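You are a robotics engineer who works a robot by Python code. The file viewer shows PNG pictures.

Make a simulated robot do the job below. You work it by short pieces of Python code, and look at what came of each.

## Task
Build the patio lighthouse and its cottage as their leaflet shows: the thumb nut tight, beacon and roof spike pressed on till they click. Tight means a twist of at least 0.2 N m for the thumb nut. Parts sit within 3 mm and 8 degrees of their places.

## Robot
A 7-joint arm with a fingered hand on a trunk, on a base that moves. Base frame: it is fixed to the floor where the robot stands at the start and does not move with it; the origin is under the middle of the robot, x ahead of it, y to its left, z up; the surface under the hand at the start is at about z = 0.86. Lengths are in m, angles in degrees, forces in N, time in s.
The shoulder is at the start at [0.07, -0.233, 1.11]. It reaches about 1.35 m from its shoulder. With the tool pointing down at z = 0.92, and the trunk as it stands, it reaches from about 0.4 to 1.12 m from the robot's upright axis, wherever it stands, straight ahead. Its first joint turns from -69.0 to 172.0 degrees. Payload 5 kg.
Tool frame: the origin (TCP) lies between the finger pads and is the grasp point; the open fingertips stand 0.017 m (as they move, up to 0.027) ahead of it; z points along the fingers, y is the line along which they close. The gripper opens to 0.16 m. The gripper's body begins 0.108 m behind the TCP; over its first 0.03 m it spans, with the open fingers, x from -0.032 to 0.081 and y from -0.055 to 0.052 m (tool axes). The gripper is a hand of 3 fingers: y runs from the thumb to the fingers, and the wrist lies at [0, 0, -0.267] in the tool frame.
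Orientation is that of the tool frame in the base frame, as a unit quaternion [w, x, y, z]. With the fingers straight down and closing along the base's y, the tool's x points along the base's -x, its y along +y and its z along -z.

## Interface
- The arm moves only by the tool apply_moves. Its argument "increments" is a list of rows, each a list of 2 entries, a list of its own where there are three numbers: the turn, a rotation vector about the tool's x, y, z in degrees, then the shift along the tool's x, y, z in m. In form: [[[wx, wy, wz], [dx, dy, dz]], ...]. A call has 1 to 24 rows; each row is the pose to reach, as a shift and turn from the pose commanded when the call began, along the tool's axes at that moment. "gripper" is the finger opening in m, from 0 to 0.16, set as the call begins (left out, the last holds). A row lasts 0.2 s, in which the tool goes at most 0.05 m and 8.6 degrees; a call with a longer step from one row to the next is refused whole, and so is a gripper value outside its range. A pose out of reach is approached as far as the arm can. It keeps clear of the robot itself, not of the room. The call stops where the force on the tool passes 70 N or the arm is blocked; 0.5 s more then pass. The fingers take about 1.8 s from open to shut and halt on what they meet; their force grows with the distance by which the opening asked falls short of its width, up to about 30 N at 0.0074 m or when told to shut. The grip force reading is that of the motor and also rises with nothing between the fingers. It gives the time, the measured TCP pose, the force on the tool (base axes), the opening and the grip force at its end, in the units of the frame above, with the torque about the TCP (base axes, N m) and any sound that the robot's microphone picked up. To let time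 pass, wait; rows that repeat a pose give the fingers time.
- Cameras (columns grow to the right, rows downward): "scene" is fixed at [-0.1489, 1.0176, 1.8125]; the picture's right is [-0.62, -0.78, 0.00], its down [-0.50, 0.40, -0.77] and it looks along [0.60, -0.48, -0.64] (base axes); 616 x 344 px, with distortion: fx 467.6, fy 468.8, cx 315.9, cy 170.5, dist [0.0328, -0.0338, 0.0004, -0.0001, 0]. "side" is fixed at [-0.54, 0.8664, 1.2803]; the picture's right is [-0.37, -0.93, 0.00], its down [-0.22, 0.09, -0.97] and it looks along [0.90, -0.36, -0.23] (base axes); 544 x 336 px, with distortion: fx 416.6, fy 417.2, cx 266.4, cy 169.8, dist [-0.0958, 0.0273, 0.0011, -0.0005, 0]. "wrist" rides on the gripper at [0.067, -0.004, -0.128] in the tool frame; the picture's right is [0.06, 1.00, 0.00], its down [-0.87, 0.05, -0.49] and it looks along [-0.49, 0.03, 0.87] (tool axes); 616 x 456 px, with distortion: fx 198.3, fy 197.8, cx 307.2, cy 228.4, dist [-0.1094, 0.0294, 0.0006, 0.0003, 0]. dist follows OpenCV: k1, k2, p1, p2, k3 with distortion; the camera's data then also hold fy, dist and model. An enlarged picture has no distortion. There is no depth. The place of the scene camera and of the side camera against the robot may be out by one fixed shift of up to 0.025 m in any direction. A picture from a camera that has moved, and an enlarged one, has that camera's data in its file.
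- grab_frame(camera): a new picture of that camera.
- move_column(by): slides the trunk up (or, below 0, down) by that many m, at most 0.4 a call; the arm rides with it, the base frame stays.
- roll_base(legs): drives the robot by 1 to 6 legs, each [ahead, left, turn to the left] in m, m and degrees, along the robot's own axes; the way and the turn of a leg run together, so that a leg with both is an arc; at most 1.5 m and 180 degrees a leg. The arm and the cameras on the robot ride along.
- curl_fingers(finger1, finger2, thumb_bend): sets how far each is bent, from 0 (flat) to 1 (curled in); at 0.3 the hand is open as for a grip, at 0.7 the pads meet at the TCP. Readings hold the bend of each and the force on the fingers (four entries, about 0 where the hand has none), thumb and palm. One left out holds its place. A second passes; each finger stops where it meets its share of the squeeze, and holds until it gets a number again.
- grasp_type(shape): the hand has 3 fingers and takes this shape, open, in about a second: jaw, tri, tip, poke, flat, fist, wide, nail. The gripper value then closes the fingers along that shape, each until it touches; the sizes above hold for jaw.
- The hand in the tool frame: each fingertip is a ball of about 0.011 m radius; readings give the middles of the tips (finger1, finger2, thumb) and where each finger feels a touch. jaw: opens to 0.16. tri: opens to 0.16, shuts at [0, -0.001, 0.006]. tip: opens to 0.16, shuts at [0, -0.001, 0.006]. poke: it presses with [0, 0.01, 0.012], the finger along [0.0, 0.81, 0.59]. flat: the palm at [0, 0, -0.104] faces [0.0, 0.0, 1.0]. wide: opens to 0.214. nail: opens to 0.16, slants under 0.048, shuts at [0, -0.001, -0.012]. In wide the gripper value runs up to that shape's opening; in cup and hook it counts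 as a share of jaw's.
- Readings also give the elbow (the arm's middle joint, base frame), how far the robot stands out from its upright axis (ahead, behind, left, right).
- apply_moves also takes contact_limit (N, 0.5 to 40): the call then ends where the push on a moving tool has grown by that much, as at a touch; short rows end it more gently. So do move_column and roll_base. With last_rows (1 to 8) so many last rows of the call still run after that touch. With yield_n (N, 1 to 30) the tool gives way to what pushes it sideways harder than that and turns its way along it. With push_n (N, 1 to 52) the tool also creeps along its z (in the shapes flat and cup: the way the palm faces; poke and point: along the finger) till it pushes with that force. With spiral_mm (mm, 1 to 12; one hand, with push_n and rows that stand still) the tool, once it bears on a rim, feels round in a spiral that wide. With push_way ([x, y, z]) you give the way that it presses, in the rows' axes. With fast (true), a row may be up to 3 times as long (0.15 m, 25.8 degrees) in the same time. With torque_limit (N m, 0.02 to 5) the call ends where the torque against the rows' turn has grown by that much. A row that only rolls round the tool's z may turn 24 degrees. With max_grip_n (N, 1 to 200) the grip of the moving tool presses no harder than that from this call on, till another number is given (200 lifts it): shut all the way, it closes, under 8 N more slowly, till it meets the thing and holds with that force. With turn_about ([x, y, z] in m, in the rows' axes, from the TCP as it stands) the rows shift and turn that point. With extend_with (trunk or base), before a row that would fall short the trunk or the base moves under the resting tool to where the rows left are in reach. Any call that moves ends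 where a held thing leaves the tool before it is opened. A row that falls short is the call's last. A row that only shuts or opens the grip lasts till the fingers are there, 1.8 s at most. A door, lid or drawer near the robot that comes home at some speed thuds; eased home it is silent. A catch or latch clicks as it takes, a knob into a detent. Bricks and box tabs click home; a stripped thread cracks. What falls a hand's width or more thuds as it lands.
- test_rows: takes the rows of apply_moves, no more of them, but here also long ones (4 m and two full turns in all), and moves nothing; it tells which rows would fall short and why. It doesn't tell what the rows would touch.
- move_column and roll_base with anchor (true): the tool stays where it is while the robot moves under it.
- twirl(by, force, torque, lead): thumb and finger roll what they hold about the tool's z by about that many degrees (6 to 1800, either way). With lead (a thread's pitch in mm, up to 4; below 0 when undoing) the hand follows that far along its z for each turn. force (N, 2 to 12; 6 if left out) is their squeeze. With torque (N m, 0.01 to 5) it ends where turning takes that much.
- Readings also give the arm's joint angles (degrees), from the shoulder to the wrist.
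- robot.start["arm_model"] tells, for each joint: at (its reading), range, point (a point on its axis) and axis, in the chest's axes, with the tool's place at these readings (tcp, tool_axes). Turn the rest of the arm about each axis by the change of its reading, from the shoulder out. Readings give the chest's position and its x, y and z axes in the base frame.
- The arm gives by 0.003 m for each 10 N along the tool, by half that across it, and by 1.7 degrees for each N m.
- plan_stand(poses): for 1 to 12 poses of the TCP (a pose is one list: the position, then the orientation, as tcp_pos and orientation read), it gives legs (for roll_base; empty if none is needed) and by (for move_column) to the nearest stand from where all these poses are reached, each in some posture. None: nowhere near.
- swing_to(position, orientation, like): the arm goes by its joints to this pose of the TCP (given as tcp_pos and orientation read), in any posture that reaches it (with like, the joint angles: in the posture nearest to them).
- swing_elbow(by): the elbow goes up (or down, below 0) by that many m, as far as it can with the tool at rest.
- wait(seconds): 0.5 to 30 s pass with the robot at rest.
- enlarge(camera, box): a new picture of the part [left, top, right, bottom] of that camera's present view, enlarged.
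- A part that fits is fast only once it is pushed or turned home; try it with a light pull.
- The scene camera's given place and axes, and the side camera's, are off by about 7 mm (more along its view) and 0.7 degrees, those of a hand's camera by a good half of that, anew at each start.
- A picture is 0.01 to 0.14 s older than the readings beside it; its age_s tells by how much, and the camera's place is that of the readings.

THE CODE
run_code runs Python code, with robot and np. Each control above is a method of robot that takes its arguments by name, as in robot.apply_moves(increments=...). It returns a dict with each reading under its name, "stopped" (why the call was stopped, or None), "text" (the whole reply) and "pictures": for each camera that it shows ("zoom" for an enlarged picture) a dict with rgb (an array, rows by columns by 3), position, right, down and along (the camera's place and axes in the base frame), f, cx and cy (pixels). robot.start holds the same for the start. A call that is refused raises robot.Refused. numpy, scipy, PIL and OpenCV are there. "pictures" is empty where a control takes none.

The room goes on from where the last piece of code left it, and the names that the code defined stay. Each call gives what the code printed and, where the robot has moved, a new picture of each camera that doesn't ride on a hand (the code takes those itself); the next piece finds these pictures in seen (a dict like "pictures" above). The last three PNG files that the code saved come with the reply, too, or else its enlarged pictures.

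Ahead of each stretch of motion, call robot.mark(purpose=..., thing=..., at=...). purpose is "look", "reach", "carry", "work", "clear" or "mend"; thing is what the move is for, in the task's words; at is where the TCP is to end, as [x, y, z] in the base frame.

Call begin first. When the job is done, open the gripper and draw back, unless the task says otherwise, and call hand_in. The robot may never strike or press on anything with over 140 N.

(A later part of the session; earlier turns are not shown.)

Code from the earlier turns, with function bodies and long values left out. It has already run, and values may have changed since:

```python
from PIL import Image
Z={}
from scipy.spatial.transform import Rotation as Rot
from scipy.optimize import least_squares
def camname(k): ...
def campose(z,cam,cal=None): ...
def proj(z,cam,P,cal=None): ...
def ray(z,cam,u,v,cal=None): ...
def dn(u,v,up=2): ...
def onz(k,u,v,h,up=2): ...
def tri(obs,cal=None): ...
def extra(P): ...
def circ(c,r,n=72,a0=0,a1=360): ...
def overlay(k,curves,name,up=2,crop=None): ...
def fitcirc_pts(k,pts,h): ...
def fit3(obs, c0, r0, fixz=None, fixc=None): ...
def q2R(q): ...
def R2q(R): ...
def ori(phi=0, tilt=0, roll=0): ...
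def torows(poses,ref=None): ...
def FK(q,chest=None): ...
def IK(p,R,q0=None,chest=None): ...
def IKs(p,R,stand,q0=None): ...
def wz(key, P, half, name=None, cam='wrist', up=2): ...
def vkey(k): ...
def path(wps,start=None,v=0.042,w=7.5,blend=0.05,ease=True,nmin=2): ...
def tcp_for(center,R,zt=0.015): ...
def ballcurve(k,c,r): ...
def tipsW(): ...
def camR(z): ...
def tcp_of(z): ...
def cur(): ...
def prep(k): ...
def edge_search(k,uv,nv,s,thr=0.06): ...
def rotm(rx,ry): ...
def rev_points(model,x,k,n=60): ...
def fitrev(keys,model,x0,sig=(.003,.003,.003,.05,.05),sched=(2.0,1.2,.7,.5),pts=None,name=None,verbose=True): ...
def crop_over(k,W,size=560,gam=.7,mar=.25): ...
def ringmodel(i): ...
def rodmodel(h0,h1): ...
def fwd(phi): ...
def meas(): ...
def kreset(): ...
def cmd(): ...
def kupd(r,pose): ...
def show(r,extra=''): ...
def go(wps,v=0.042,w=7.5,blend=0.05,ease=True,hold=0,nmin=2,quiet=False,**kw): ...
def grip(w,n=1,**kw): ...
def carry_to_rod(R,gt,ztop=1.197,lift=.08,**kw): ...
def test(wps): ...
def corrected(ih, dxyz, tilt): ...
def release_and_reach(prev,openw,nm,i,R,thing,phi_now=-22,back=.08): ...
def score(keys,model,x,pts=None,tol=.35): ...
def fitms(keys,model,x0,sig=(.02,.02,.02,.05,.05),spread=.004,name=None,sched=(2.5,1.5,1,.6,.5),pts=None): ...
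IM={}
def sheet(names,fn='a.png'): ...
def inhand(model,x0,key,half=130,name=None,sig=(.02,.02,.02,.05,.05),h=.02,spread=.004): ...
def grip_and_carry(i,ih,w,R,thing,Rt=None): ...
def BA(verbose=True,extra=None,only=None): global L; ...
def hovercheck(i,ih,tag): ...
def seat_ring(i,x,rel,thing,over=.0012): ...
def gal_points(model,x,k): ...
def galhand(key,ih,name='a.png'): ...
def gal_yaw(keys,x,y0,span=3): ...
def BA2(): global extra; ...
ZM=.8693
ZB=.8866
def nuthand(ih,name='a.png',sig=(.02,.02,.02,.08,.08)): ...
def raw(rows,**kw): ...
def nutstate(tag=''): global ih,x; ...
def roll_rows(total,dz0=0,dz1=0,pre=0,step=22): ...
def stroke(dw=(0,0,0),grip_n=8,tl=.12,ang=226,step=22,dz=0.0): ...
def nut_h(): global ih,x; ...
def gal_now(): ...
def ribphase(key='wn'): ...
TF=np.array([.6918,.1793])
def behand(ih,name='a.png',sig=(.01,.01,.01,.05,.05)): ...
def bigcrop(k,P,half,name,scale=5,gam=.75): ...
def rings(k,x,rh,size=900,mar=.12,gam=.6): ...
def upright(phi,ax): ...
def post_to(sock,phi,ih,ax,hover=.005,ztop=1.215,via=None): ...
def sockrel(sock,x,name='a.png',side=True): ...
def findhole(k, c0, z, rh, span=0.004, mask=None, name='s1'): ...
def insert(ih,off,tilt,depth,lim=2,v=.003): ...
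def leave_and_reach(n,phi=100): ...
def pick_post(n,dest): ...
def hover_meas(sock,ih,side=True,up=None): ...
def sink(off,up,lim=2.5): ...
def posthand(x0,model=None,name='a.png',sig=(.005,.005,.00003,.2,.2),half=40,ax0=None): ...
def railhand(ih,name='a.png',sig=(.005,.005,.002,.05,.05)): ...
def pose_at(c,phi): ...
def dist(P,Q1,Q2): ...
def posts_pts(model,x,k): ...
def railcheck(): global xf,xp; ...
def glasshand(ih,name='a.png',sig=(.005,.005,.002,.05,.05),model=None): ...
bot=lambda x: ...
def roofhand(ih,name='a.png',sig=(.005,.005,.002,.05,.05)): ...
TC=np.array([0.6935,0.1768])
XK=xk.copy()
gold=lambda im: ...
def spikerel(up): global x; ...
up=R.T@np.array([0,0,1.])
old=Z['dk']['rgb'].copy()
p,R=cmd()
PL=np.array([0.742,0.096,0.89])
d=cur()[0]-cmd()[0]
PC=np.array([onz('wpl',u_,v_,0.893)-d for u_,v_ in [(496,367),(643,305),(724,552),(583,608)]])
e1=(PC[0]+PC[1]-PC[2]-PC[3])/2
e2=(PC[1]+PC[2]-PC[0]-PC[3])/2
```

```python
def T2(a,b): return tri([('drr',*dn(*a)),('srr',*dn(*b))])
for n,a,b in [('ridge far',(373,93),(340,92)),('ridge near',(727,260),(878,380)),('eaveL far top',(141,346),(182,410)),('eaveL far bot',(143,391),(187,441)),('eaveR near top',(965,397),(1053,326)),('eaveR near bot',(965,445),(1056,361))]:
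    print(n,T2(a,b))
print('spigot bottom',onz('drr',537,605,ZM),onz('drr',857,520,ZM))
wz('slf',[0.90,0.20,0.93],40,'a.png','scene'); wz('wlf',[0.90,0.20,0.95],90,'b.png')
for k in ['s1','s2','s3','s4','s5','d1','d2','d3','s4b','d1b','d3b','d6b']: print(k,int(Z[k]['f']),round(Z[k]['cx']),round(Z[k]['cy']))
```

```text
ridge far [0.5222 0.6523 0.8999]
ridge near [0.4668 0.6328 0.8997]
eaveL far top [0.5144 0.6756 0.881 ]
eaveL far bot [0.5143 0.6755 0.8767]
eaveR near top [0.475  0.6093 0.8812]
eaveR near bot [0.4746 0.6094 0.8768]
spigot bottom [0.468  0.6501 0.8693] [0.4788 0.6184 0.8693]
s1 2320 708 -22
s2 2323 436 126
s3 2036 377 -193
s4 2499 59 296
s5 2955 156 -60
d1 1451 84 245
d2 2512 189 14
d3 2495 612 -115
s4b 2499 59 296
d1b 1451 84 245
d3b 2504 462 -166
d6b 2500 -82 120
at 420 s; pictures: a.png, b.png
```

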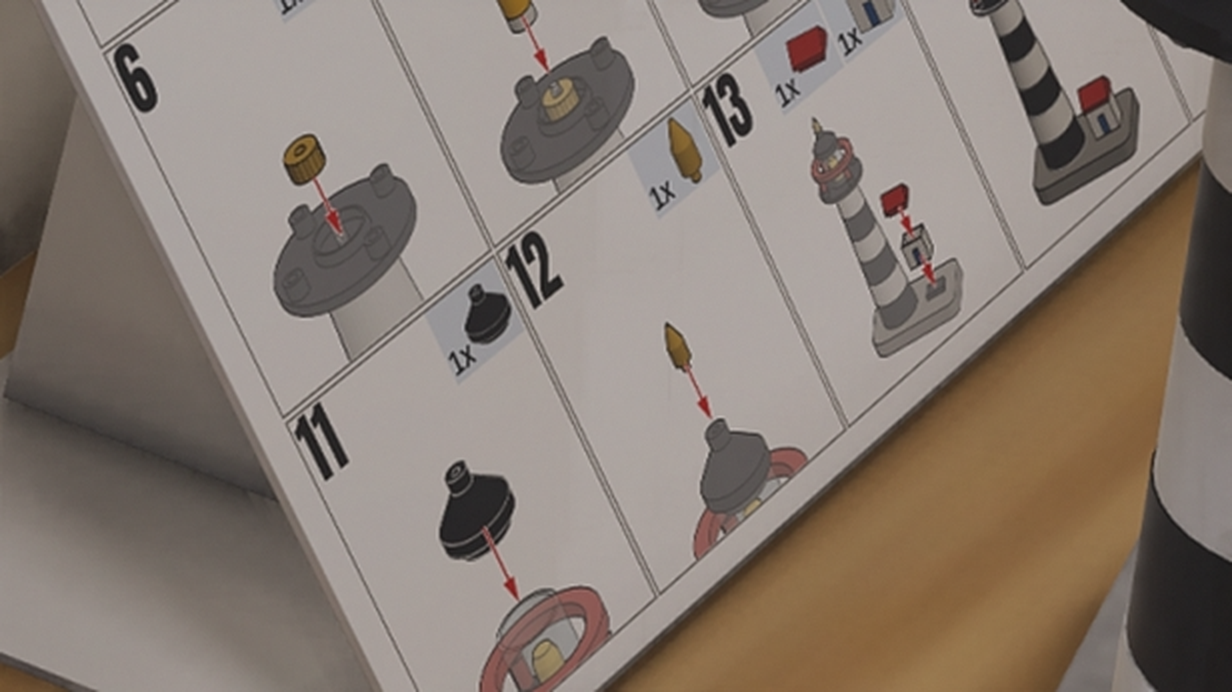

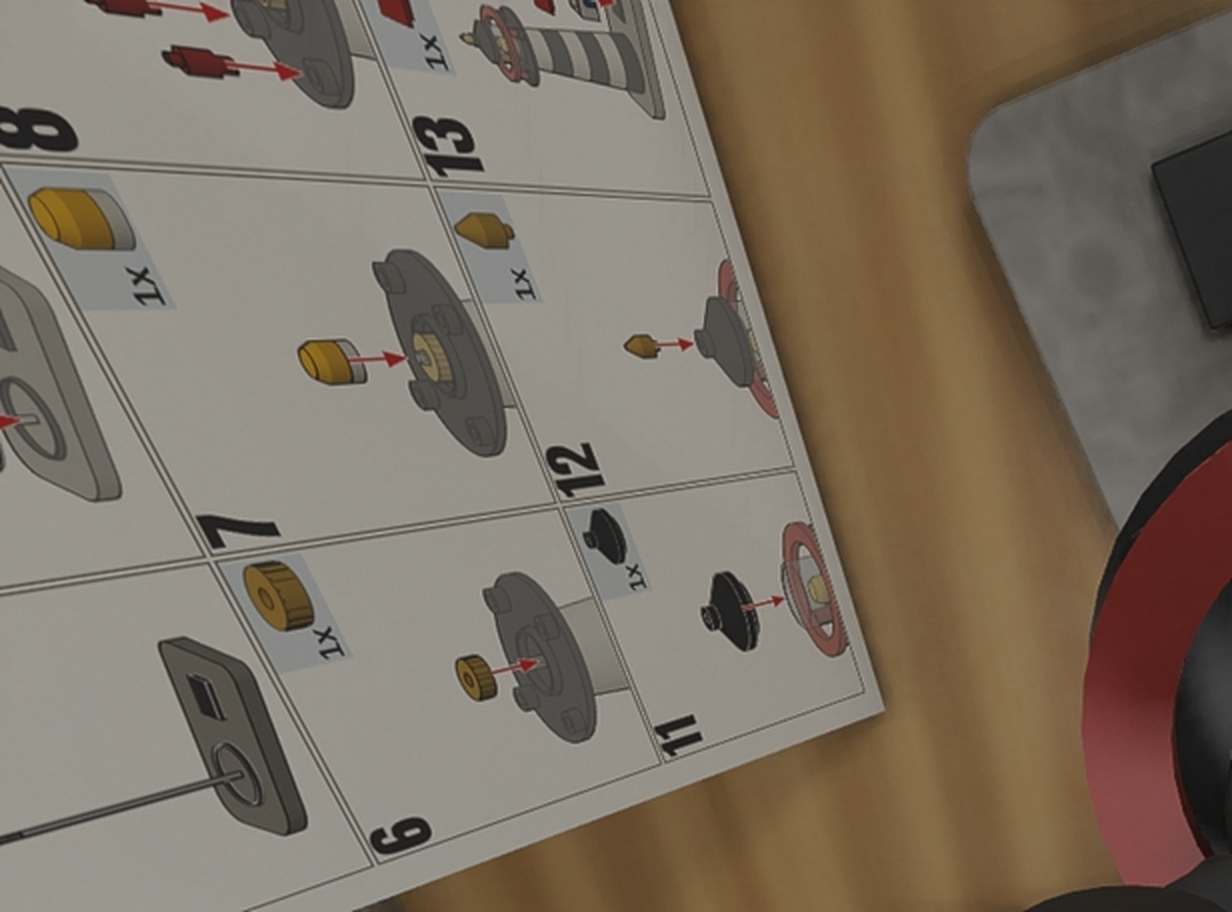

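```python
def rot6(x): return rotm(x[3],x[4])@Rot.from_euler('z',x[5]).as_matrix()
def seg_pts(segs,x,k,step=.002):
    cp,_=campose(Z[k],camname(k)); cl=rot6(x).T@(cp-x[:3]); P=[];T=[]
    for s in segs:
        a,b,ns=np.array(s[0],float),np.array(s[1],float),s[2]
        if len(s)>3 and k[0] not in s[3]: continue
        m=(a+b)/2; vd=(cl-m)/np.linalg.norm(cl-m)
        if ns and not any(vd@np.array(n)>.03 for n in ns): continue
        L_=np.linalg.norm(b-a); n=max(2,int(L_/step)); t=np.linspace(.08,.92,n)[:,None]; P.append(a+t*(b-a)); T.append(np.tile((b-a)/L_,(n,1)))
    return np.vstack(P),np.vstack(T)
def fit6_(keys,segs,x0,xs,sig,sched):
    x=xs.copy()
    for smm in sched:
        dat=[]
        for k in keys:
            P,T=seg_pts(segs,x,k); Rm=rot6(x); W=P@Rm.T+x[:3]
            uv=proj(Z[k],camname(k),W); t=proj(Z[k],camname(k),W+T@Rm.T*1e-4)-uv; t/=np.linalg.norm(t,axis=1)[:,None]; nv=np.c_[-t[:,1],t[:,0]]
            cp,Rc=campose(Z[k],camname(k)); ppm=Z[k]['f']/((x[:3]-cp)@Rc[:,2])/1000
            d,ok=edge_search(k,uv,nv,max(1.5,smm*ppm)); dat.append((k,P[ok],(uv+d[:,None]*nv)[ok],nv[ok],ppm,len(P)))
        res=lambda x:np.concatenate([((proj(Z[k],camname(k),P@rot6(x).T+x[:3])-q)*nv).sum(1)/max(.5,ppm*.15) for k,P,q,nv,ppm,_ in dat])
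        x=least_squares(lambda x:np.r_[np.sign(res(x))*np.sqrt(np.log1p((res(x)/(1 if smm<1 else 2.5))**2))*(1 if smm<1 else 2.5),(x-x0)/np.array(sig)*3],x,x_scale=[.001]*3+[.02]*3).x
    return x,(np.abs(res(x))<1.5).sum()/sum(d[-1] for d in dat)
def fit6(keys,segs,x0,sig=(.005,.005,.005,.03,.03,.05),spread=.0015,sched=(1.5,1,.5,.3),name=None):
    x0=np.array(x0,float); cp,Rc=campose(Z[keys[0]],camname(keys[0])); best=None
    for a,b in [(0,0),(1,0),(-1,0),(0,1),(0,-1),(1,1),(1,-1),(-1,1),(-1,-1)]:
        s=x0.copy(); s[:3]+=(Rc[:,0]*a+Rc[:,1]*b)*spread*(np.array(sig[:3])>.0011)
        x,sc=fit6_(keys,segs,x0,s,sig,sched)
        if best is None or sc>best[1]: best=(x,sc)
        if sc>.85: break
    x=best[0]; print('fit',keys,x[:3].round(4),'tilt',np.degrees(x[3:5]).round(1),'yaw',round(np.degrees(x[5]),1),'score',round(best[1],2))
    if name:
        IM[name]=np.hstack([crop_over(k,seg_pts(segs,x,k)[0]@rot6(x).T+x[:3],mar=.15) for k in keys])
        if name.endswith('.png'): Image.fromarray(IM[name]).save(name)
    return x
def boxsegs(a,b,h0,h1,top=True,vert=True,bottom=True):
    S=[]; X=[1,0,0];Y=[0,1,0]
    for s in (1,-1):
        if top: S+=[((-a,s*b,h1),(a,s*b,h1),None),((s*a,-b,h1),(s*a,b,h1),None)]
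        if bottom: S+=[((-a,s*b,h0),(a,s*b,h0),[(0,s,0)]),((s*a,-b,h0),(s*a,b,h0),[(s,0,0)])]
        if vert:
            for q in (1,-1): S.append(((s*a,q*b,h0),(s*a,q*b,h1),[(s,0,0),(0,q,0)]))
    return S
CA,CB,CH,CW=.0277,.0206,.0399,.003
COT=boxsegs(CA,CB,0,CH)+boxsegs(CA-CW,CB-CW,0,CH,vert=False,bottom=False)
wz('sco',[0.556,0.443,0.89],30,None,'scene')
xc=fit6(['dco','sco'],COT,[0.5561,0.4431,ZM,0,0,np.radians(109.5)],name='a.png')
```

```text
fit ['dco', 'sco'] [0.556  0.4427 0.8693] tilt [-0.3 -0.5] yaw 109.7 score 0.77
at 420 s; pictures: a.png
```

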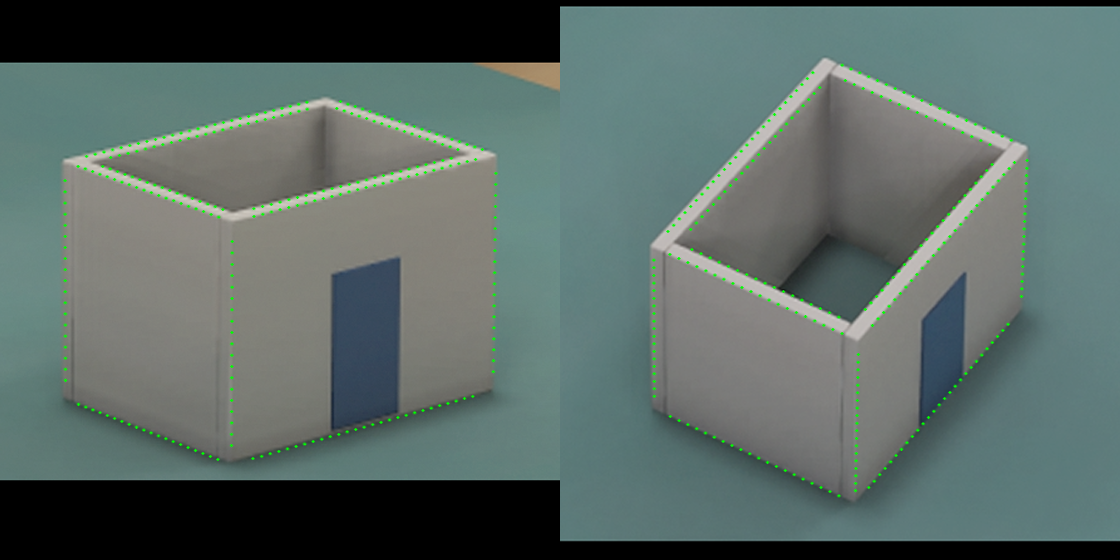

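```python
Rc_=ori(109.7,15); GP=np.array([.001,.0003,.0055]); t=xc[:3]+[.0015,-.0013,.027]-Rc_@GP
robot.mark(purpose='reach',thing='cottage walls',at=[float(a) for a in t]); p,R=cmd()
wps=[(p+[0,0,.06],R),(np.r_[p[:2]*.35+t[:2]*.65,1.25],ori(106,9)),(t+[0,0,.09],Rc_),(t+[0,0,.04],Rc_)]
r=go(wps,blend=.055,gripper=.056)
def cothand(x0,name='a.png',sig=(.005,.005,.002,.03,.03,.05),half=80):
    p,R=cur(); wz('wc',x0[:3]+[0,0,.02],half,None); x=fit6(['wc'],COT,x0,sig=sig,name=name); ih=R.T@(x[:3]-p); Rh=R.T@rot6(x)
    print('cottage bottom in tool',ih); return ih,Rh,x
ih,Rh,x=cothand(np.r_[xc[:3]+[.0015,-.0013,0],0,0,xc[5]],sig=(.005,.005,.001,.002,.002,.05))
wz('dh',cur()[0]+[0,0,.16],60,'b.png','side'); wz('dt',np.r_[TF,1.185],32,'c.png','side');
```

```text
t=423.8 stop=None p=[0.5584 0.4415 0.9414] zax=[-0.079  0.238 -0.968] yaw=109.6 F=[-0.9, 0.0, -0.3] T=[0.04, -0.02, -0.05] gap=0.0555 gf=0.0 ff=[0.0, 0.0, 0.0, 0.0, 0.0, 0.0] j=[108, 38, -124, 116, -49, 4, -4]
   err mm [ 0.3  0.3 -0.3] deg [-0.14 -0.2  -0.06]
fit ['wc'] [0.5583 0.4395 0.8697] tilt [-0. -0.] yaw 109.6 score 0.85
cottage bottom in tool [0.0189 0.0016 0.069 ]
at 424 s; pictures: scene, side, a.png, b.png, c.png
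```

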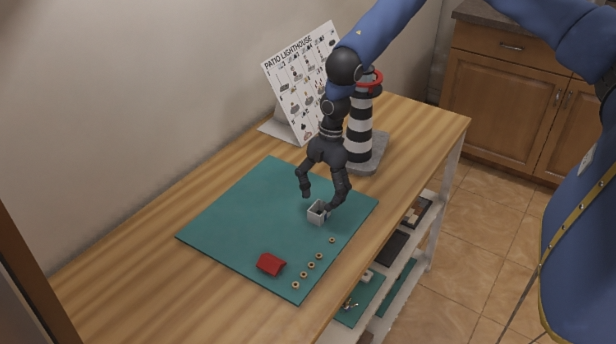

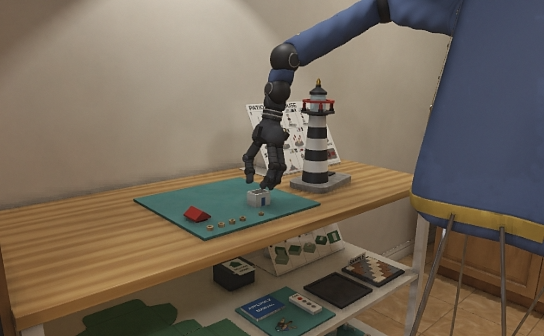

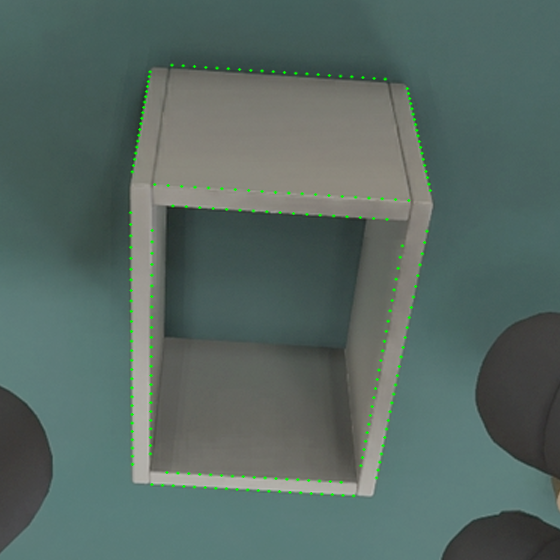

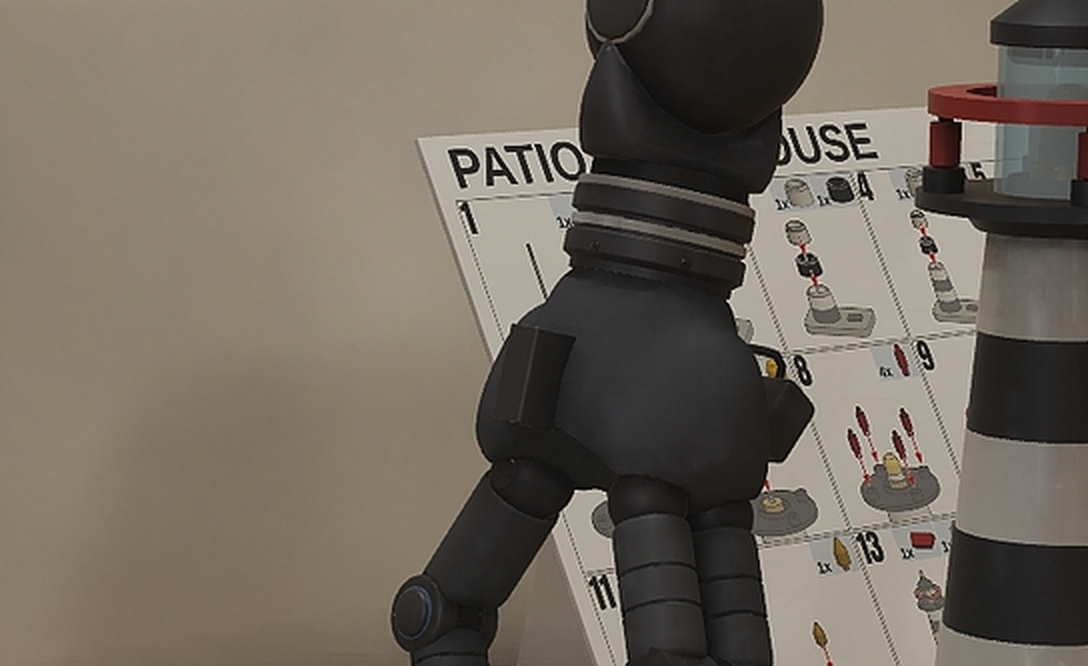

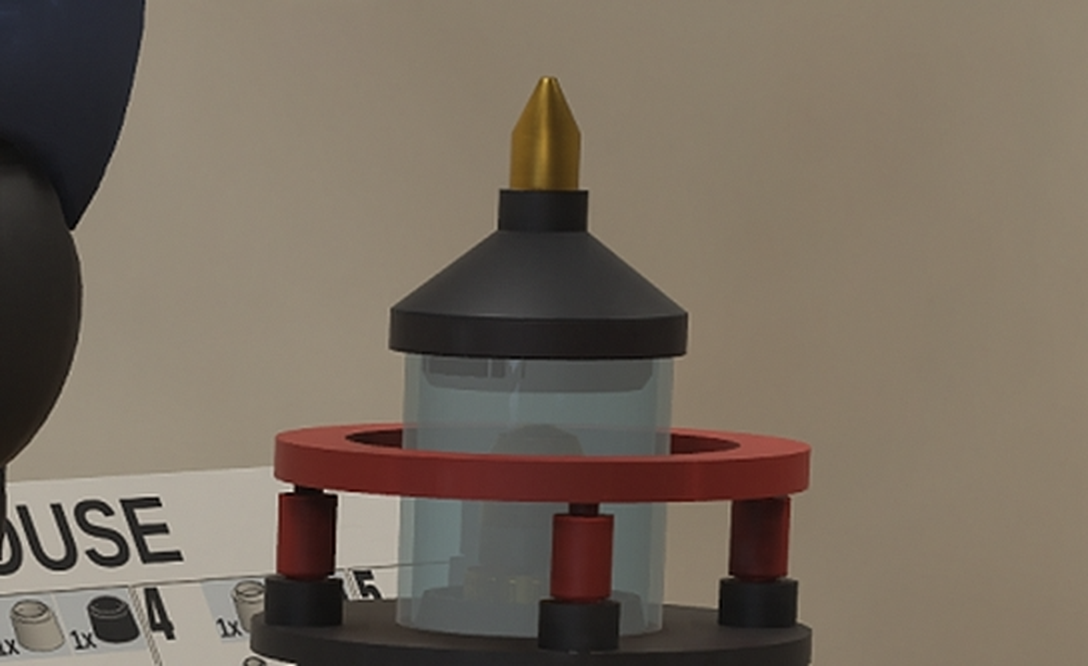

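```python
p,R=Z['dh']['tcp']
for u_,v_ in [(511,324),(495,419),(540,329),(521,427),(813,411)]:
    o_,d_=ray(Z['dh'],'side',*dn(u_,v_)); o_=R.T@(o_-p); d_=R.T@d_
    print((u_,v_),[((o_+d_*(y_-o_[1])/d_[1])*1000).round() for y_ in (-.008,.008)])
pc,Rc=cmd(); p,R=cur(); gp=x[:3]+[0,0,.027]; pg=pc+(gp-(p+R@GP))
r=go([(np.r_[pg[:2],pg[2]+.02],Rc),(pg,Rc)],v=.012,blend=.005,gripper=.049)
ih,Rh,x=cothand(x,name=None,sig=(.005,.005,.001,.002,.002,.05)); p,R=cur(); print('grip point in tool',R.T@(x[:3]+[0,0,.027]-p))
r=grip(.034,n=2); print(r['fingertips'])
ih,Rh,x=cothand(x)
```

```text
(511, 324) [array([ -49.,   -8., -156.]), array([ -62.,    8., -155.])]
(495, 419) [array([ -47.,   -8., -125.]), array([ -61.,    8., -125.])]
(540, 329) [array([ -36.,   -8., -157.]), array([ -50.,    8., -156.])]
(521, 427) [array([ -36.,   -8., -124.]), array([ -50.,    8., -124.])]
(813, 411) [array([  95.,   -8., -151.]), array([  78.,    8., -150.])]
t=425.5 stop=None p=[0.558  0.4409 0.9016] zax=[-0.081  0.241 -0.967] yaw=109.6 F=[0.3, -0.9, -0.5] T=[0.03, 0.0, -0.02] gap=0.0497 gf=0.1 ff=[0.0, 0.0, 0.0, 0.1, 0.0, 0.0] j=[105, 38, -125, 114, -47, 1, -6]
   err mm [ 0.1  0.5 -0.4] deg [-0.01 -0.05 -0.01]
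fit ['wc'] [0.5574 0.4397 0.8692] tilt [0.1 0. ] yaw 109.6 score 0.86
cottage bottom in tool [0.0077 0.0011 0.0308]
grip point in tool [0.0008 0.001  0.0047]
t=427.0 stop=None p=[0.558  0.4409 0.9016] zax=[-0.08   0.24  -0.967] yaw=109.6 F=[-0.02, -0.3, -0.08] T=[0.01, 0.02, -0.01] gap=0.0391 gf=21.1 ff=[10.0, 10.4, 0.0, 0.1, 20.3, 0.1] j=[105, 38, -125, 114, -47, 1, -6]
   > touch: [[0.0148, 0.0215, 0.0064], [-0.0145, 0.0203, 0.006], [-0.0009, -0.0213, 0.0039]]
[[0.0143, 0.029, 0.0054], [-0.015, 0.0287, 0.0062], [0.0, -0.0286, 0.0043]]
fit ['wc'] [0.5581 0.4398 0.8698] tilt [ 0.  -0.3] yaw 108.9 score 0.85
cottage bottom in tool [0.0078 0.0005 0.0301]
at 427 s; pictures: scene, side, a.png
```

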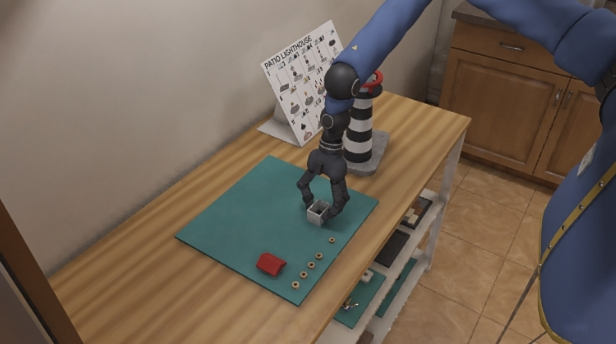

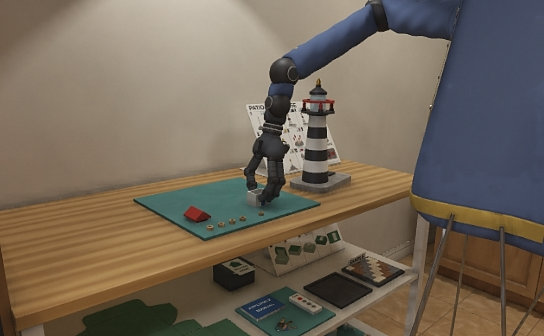

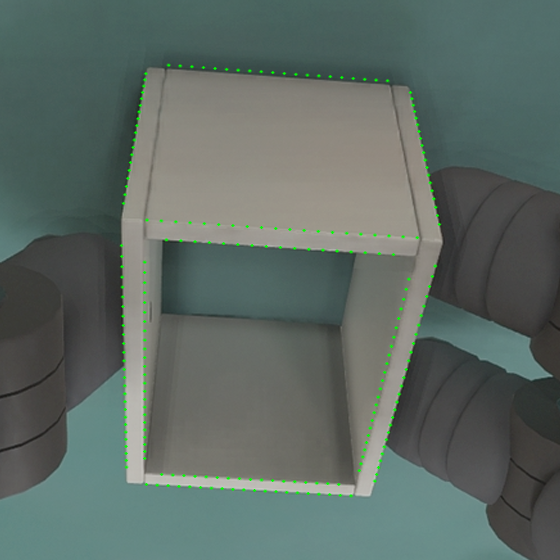

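```python
PLC=np.array([0.7456,0.0934]); YAW=np.radians(122.4); out=np.array([np.cos(YAW-np.pi),np.sin(YAW-np.pi),0])
def hold_pose(c,yaw,ih,Rh):
    R=Rot.from_euler('z',yaw).as_matrix()@Rh.T; return np.array(c)-R@ih,R
p,R=cmd(); robot.mark(purpose='carry',thing='cottage walls',at=[float(a) for a in hold_pose(np.r_[PLC,ZB],YAW,ih,Rh)[0]])
wps=[(p+[0,0,.055],R),hold_pose([0.49,0.17,0.93],np.radians(114),ih,Rh),hold_pose([0.65,-0.045,0.93],np.radians(120),ih,Rh),hold_pose(np.r_[PLC,0.922]+out*.05,YAW,ih,Rh),hold_pose(np.r_[PLC,0.912],YAW,ih,Rh),hold_pose(np.r_[PLC,0.899],YAW,ih,Rh)]
test(wps)
ps=path(wps,start=cmd(),v=.04,blend=.07); print(len(ps),'min distance to the tower axis',min(np.linalg.norm(q[:2]-TC) for q,_ in ps[:-6]))
for q,_ in ps: print(q.round(3),round(np.linalg.norm(q[:2]-TC),3),round(np.degrees(np.arctan2(*(q[:2]-TC)[::-1]))))
```

```text
every row is in reach
fingertips at the last pose, as now bent (base frame): [[0.729, 0.067, 0.92], [0.713, 0.092, 0.927], [0.77, 0.111, 0.926]]
23 min distance to the tower axis 0.1678973157186637
[0.558 0.44  0.912] 0.296 117
[0.558 0.439 0.94 ] 0.296 117
[0.552 0.418 0.957] 0.279 120
[0.543 0.38  0.958] 0.253 127
[0.533 0.342 0.958] 0.23 134
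[0.524 0.304 0.959] 0.212 143
[0.514 0.266 0.96 ] 0.2 153
[0.505 0.228 0.96 ] 0.195 165
[0.503 0.192 0.961] 0.191 176
[0.51  0.157 0.961] 0.185 -174
[0.525 0.124 0.961] 0.176 -163
[0.548 0.093 0.961] 0.168 -150
[0.572 0.061 0.961] 0.168 -136
[0.595 0.03  0.961] 0.177 -124
[ 0.619 -0.     0.961] 0.192 -113
[ 0.644 -0.018  0.961] 0.201 -104
[ 0.671 -0.019  0.959] 0.197 -97
[ 0.7   -0.006  0.958] 0.182 -88
[0.731 0.018 0.956] 0.163 -77
[0.76  0.043 0.954] 0.15 -64
[0.76  0.072 0.948] 0.124 -58
[0.746 0.093 0.94 ] 0.099 -58
[0.746 0.094 0.93 ] 0.099 -58
at 427 s; pictures: scene, side
```

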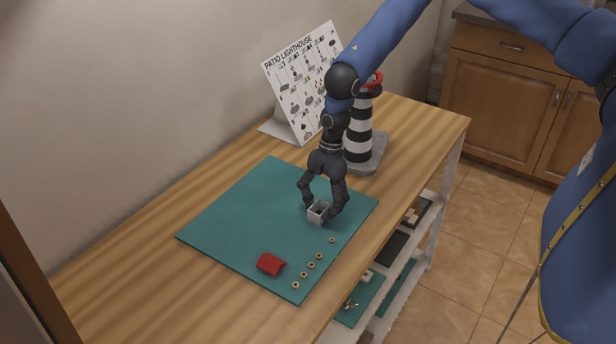

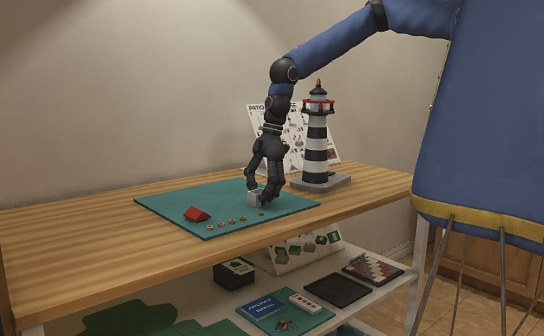

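```python
r=go(wps,v=.04,blend=.07)
p,R=cur(); x0=np.r_[p+R@ih,0,0,YAW]
ih,Rh,x=cothand(x0,name='s0'); Image.fromarray(Z['wc']['rgb']).resize((1232,912),Image.LANCZOS).save('a.png')
wz('dco',np.r_[PLC,.91],22,'b.png','side'); wz('sco',np.r_[PLC,.93],34,'c.png','scene');
```

```text
t=432.3 stop=None p=[0.747  0.093  0.9297] zax=[-0.143  0.215 -0.966] yaw=123.1 F=[0.1, -0.3, -1.0] T=[-0.01, 0.03, 0.0] gap=0.0389 gf=19.2 ff=[8.1, 9.0, 0.0, 0.1, 17.0, 0.0] j=[108, 69, -124, 101, -65, 16, -61]
   > touch: [[0.0152, 0.0212, 0.0057], [-0.0148, 0.0214, 0.0062], [0.0004, -0.0208, 0.004]]
   err mm [ 0.6 -0.3 -0.3] deg [0.02 0.06 0.01]
fit ['wc'] [0.7469 0.0926 0.8981] tilt [-0.  -0.3] yaw 122.2 score 0.83
cottage bottom in tool [0.0081 0.0002 0.0301]
at 432 s; pictures: scene, side, a.png, b.png, c.png
```

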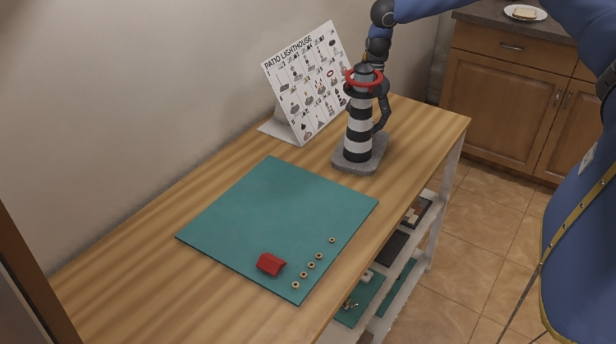

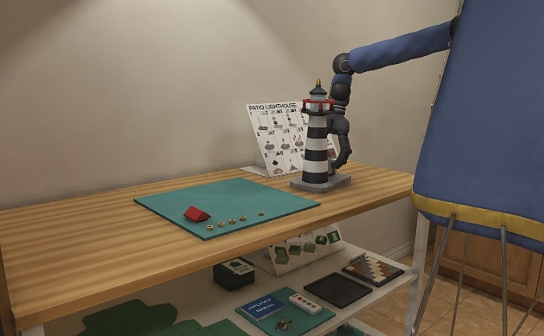

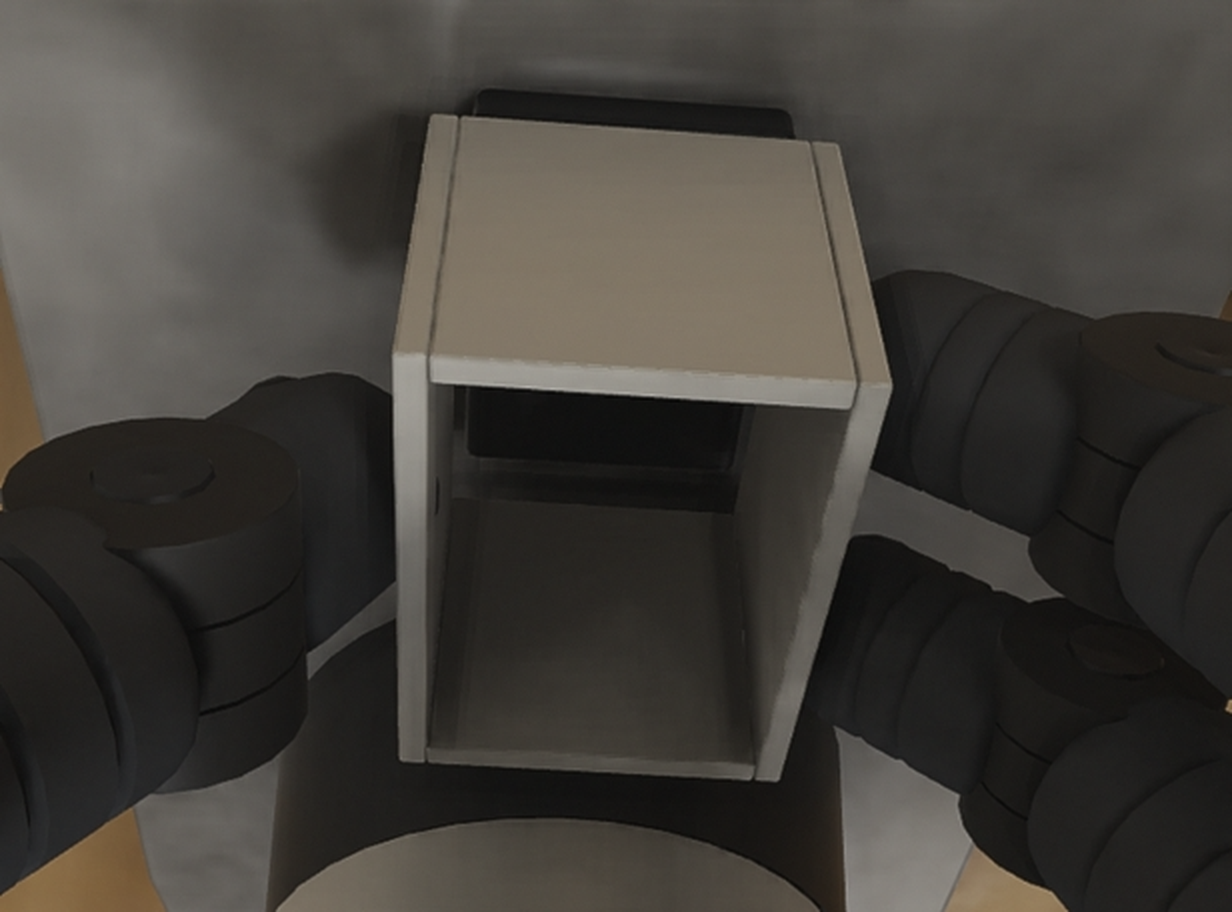

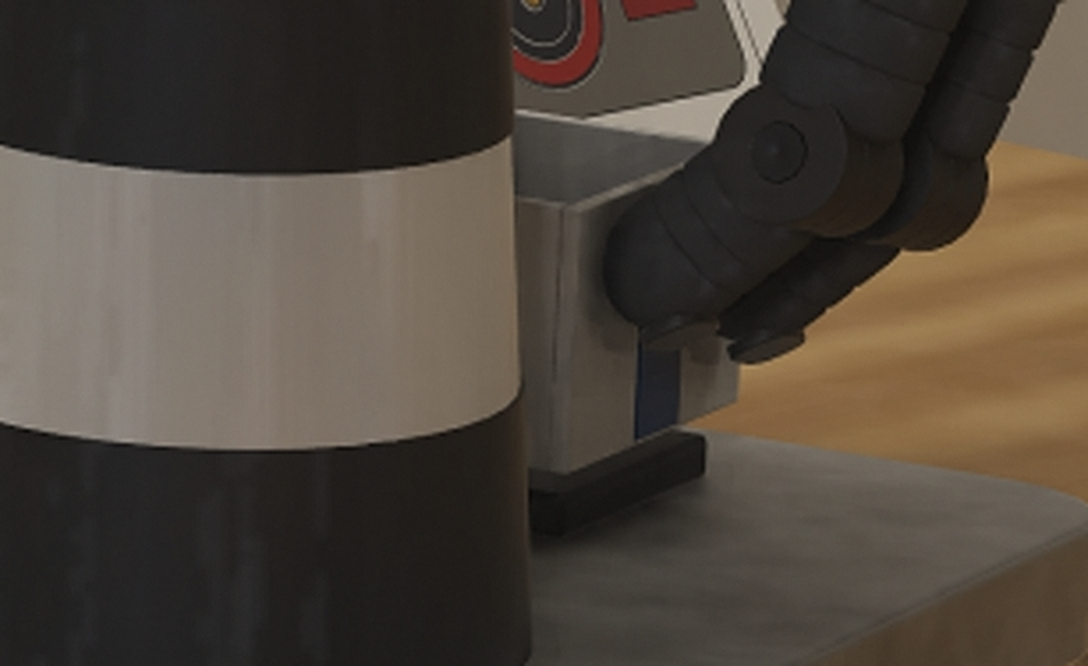

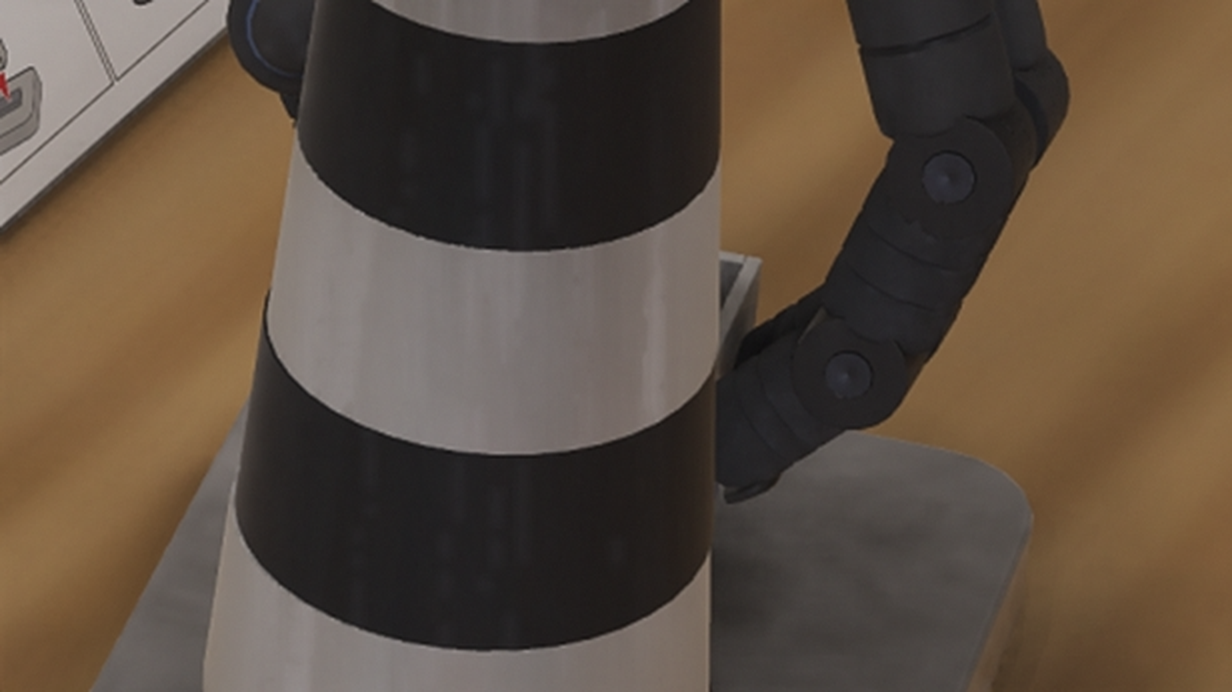

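```python
PA,PB,PH=.0239,.0169,.0064
Rz=lambda a:Rot.from_euler('z',a).as_matrix()
def pose_from_pts(k,pts,x0,free,up=2):
    # pts: [(local xyz,(u,v))]; free: indices of x6 to solve
    x0=np.array(x0,float)
    def res(q):
        x=x0.copy(); x[free]=q; W=np.array([p for p,_ in pts])@rot6(x).T+x[:3]
        return np.r_[(proj(Z[k],camname(k),W)-np.array([dn(*uv,up) for _,uv in pts])).ravel(),(q-x0[free])*100]
    s=least_squares(res,x0[free],x_scale=.001); x=x0.copy(); x[free]=s.x; print(k,'res px',np.round(s.fun[:-len(free)],1)); return x
# side view: cottage and plinth, depth along the view tied by the wrist offset
sp=pose_from_pts('dco',[((PA,PB,PH),(561,492)),((-PA,PB,PH),(705,435)),((PA,PB,0),(561,537)),((-PA,PB,0),(705,474))],np.r_[0.7445,0.0955,ZB,0,0,YAW],[0,1,5])
print('plinth (side)',sp[:3],np.degrees(sp[5]))
for dz in (.010,.0115,.013):
    wp_=pose_from_pts('wc',[((-PA,-PB,0),(479,88)),((-PA,PB,0),(790,109)),((PA,-PB,PH),(467,458)),((PA,PB,PH),(731,470))],np.r_[x[:2],x[2]-dz,0,0,YAW],[0,1,5])
    o_=x[:3]-wp_[:3]; c=np.r_[sp[:3]+o_,x[3:5],sp[5]+x[5]-wp_[5]]
    uv=proj(Z['dco'],'side',np.array([(CA,CB,0),(-CA,CB,0),(CA,CB,CH)])@rot6(c).T+c[:3])*2+.5
    print('dz',dz,'offset along/across',(Rz(YAW).T@o_*1000).round(1),'dyaw',np.degrees(x[5]-wp_[5]).round(1),'side predicts',uv.round().tolist())
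sheet(['s0'])
```

```text
dco res px [ 0.3  1.3  0.8 -1.2 -0.7 -0.1 -0.3 -0.1]
plinth (side) [0.7443 0.0951 0.8866] 122.59993586287675
wc res px [-1.1 -1.7  1.  -1.4 -0.5  1.5  0.6  3.4]
dz 0.01 offset along/across [ 1.4 -0.6 10. ] dyaw -0.4 side predicts [[564.0, 482.0], [734.0, 410.0], [578.0, 217.0]]
wc res px [-0.3 -1.   0.  -0.7  0.2  0.3  0.1  2.2]
dz 0.0115 offset along/across [ 0.5 -0.7 11.5] dyaw -0.4 side predicts [[567.0, 471.0], [737.0, 399.0], [581.0, 206.0]]
wc res px [ 0.5 -0.3 -0.9 -0.1  0.9 -0.7 -0.4  1.1]
dz 0.013 offset along/across [-0.5 -0.7 13. ] dyaw -0.4 side predicts [[570.0, 460.0], [740.0, 388.0], [583.0, 195.0]]
at 432 s; pictures: a.png
```

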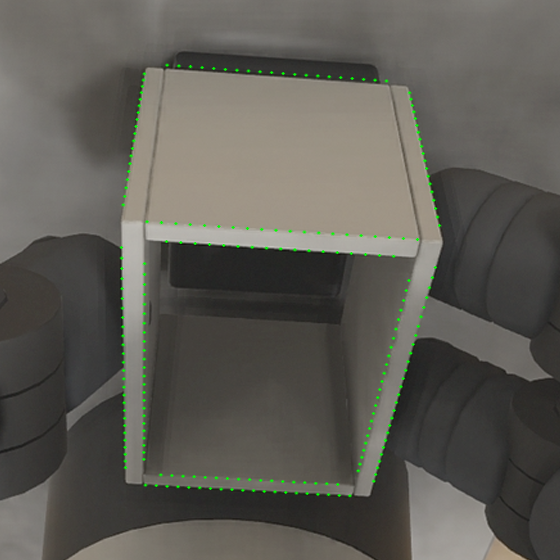

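```python
xm=pose_from_pts('wc',[((-CA,-CB,0),(431,114)),((-CA,CB,0),(839,144)),((CA-CW,-CB+CW,0),(451,499)),((CA-CW,CB-CW,0),(735,515)),((-CA,-CB,CH),(393,352)),((-CA,CB,CH),(892,385)),((CA,-CB,CH),(399,762)),((CA,CB,CH),(780,782))],x,[0,1,2,3,4,5])
print(xm[:3],np.degrees(xm[3:]))
for dz in (.011,.0118,.0126):
    wp_=pose_from_pts('wc',[((-PA,-PB,0),(479,88)),((-PA,PB,0),(790,109)),((PA,-PB,PH),(467,458)),((PA,PB,PH),(731,470))],np.r_[xm[:2],xm[2]-dz,0,0,YAW],[0,1,5])
    o_=xm[:3]-wp_[:3]; c=np.r_[sp[:3]+o_,xm[3:5],sp[5]+xm[5]-wp_[5]]
    uv=proj(Z['dco'],'side',np.array([(CA,CB,0),(-CA,CB,0),(CA,CB,CH)])@rot6(c).T+c[:3])*2+.5
    print('dz',dz,'offset along/across',(Rz(YAW).T@o_*1000).round(1),'dyaw',np.degrees(xm[5]-wp_[5]).round(1),'side predicts',uv.round().tolist())
im=Image.fromarray(Z['dco']['rgb']).crop((250,85,390,280)).resize((700,975),Image.LANCZOS).point(lambda v:int(255*(v/255)**.6)); im.save('a.png')
```

```text
wc res px [ 1.  -0.5 -1.2 -0.8  1.8 -1.2 -1.6 -0.6  0.3  0.1 -0.2 -0.1  0.7  1.3 -0.8  1.6]
[0.7462 0.0932 0.8978] [  0.3444   0.1075 122.2033]
wc res px [-0.4 -1.1  0.1 -0.8  0.2  0.5  0.1  2.4]
dz 0.011 offset along/across [ 1.5 -0.4 11. ] dyaw -0.3 side predicts [[565.0, 474.0], [735.0, 405.0], [579.0, 208.0]]
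wc res px [ 0.  -0.7 -0.3 -0.5  0.5 -0.1 -0.1  1.7]
dz 0.0118 offset along/across [ 1.  -0.5 11.8] dyaw -0.3 side predicts [[567.0, 468.0], [736.0, 399.0], [581.0, 202.0]]
wc res px [ 0.4 -0.3 -0.8 -0.2  0.9 -0.7 -0.4  1.1]
dz 0.0126 offset along/across [ 0.5 -0.5 12.6] dyaw -0.3 side predicts [[568.0, 462.0], [738.0, 393.0], [583.0, 196.0]]
at 432 s; pictures: a.png
```

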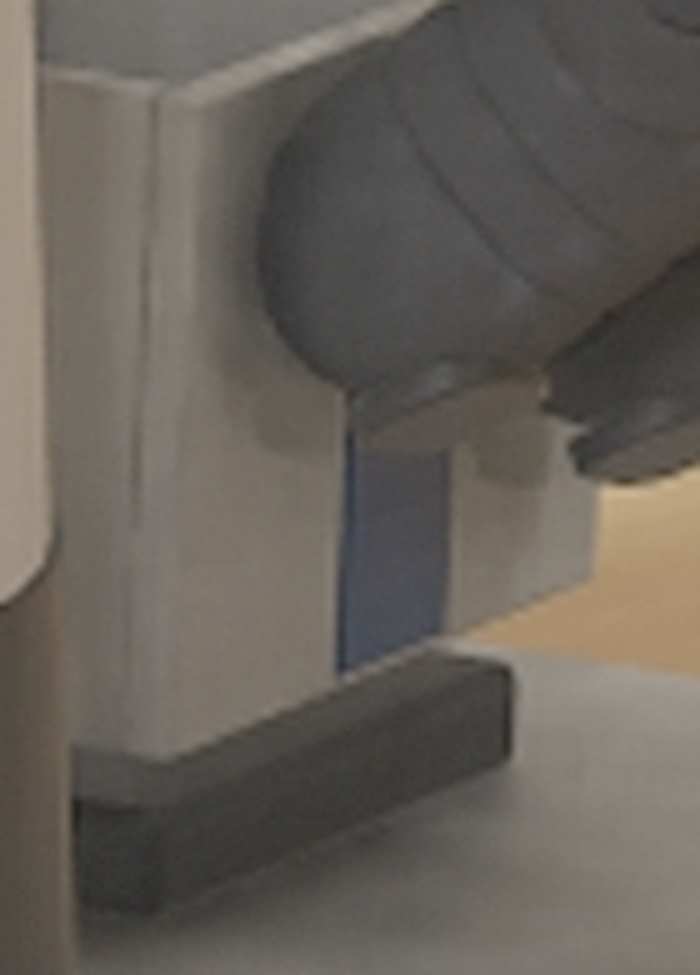

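```python
p,R=cmd(); d=Rz(YAW)@np.array([-.0009,.0005,0]); R2=Rz(np.radians(.3))@R
r=go([(p+d+[0,0,-.002],R2),(p+d+[0,0,-.013],R2)],v=.0025,blend=.0005,contact_limit=2.5); print('down',(p[2]-cmd()[0][2])*1000)
wz('wc',cur()[0]+cur()[1]@ih+[0,0,.02],80,'a.png'); wz('dco',np.r_[PLC,.91],22,'b.png','side');
```

```text
t=434.7 stop=stopped in row 8: the force on the tool changed by as much as was asked; the commanded pose now lies on the row's line, as far along as the tool got p=[0.7478 0.0925 0.9162] zax=[-0.147  0.213 -0.966] yaw=123.5 F=[-2.2, -0.6, 0.8] T=[-0.04, 0.04, -0.03] gap=0.0385 gf=19.0 ff=[9.3, 9.9, 0.0, 0.0, 16.6, 0.0] j=[107, 68, -124, 100, -64, 16, -62]
   > touch: [[0.0146, 0.0222, 0.0054], [-0.0148, 0.0221, 0.0059], [0.0, -0.0212, 0.0043]]
   > stopped in row 8: the force on the tool changed by as much as was asked; the commanded pose now lies on the row's line, as far along as the tool got
   err mm [ 1.   0.3 -0.6] deg [-0.01  0.26  0.09]
down 13.582113295486975
at 435 s; pictures: scene, side, a.png, b.png
```

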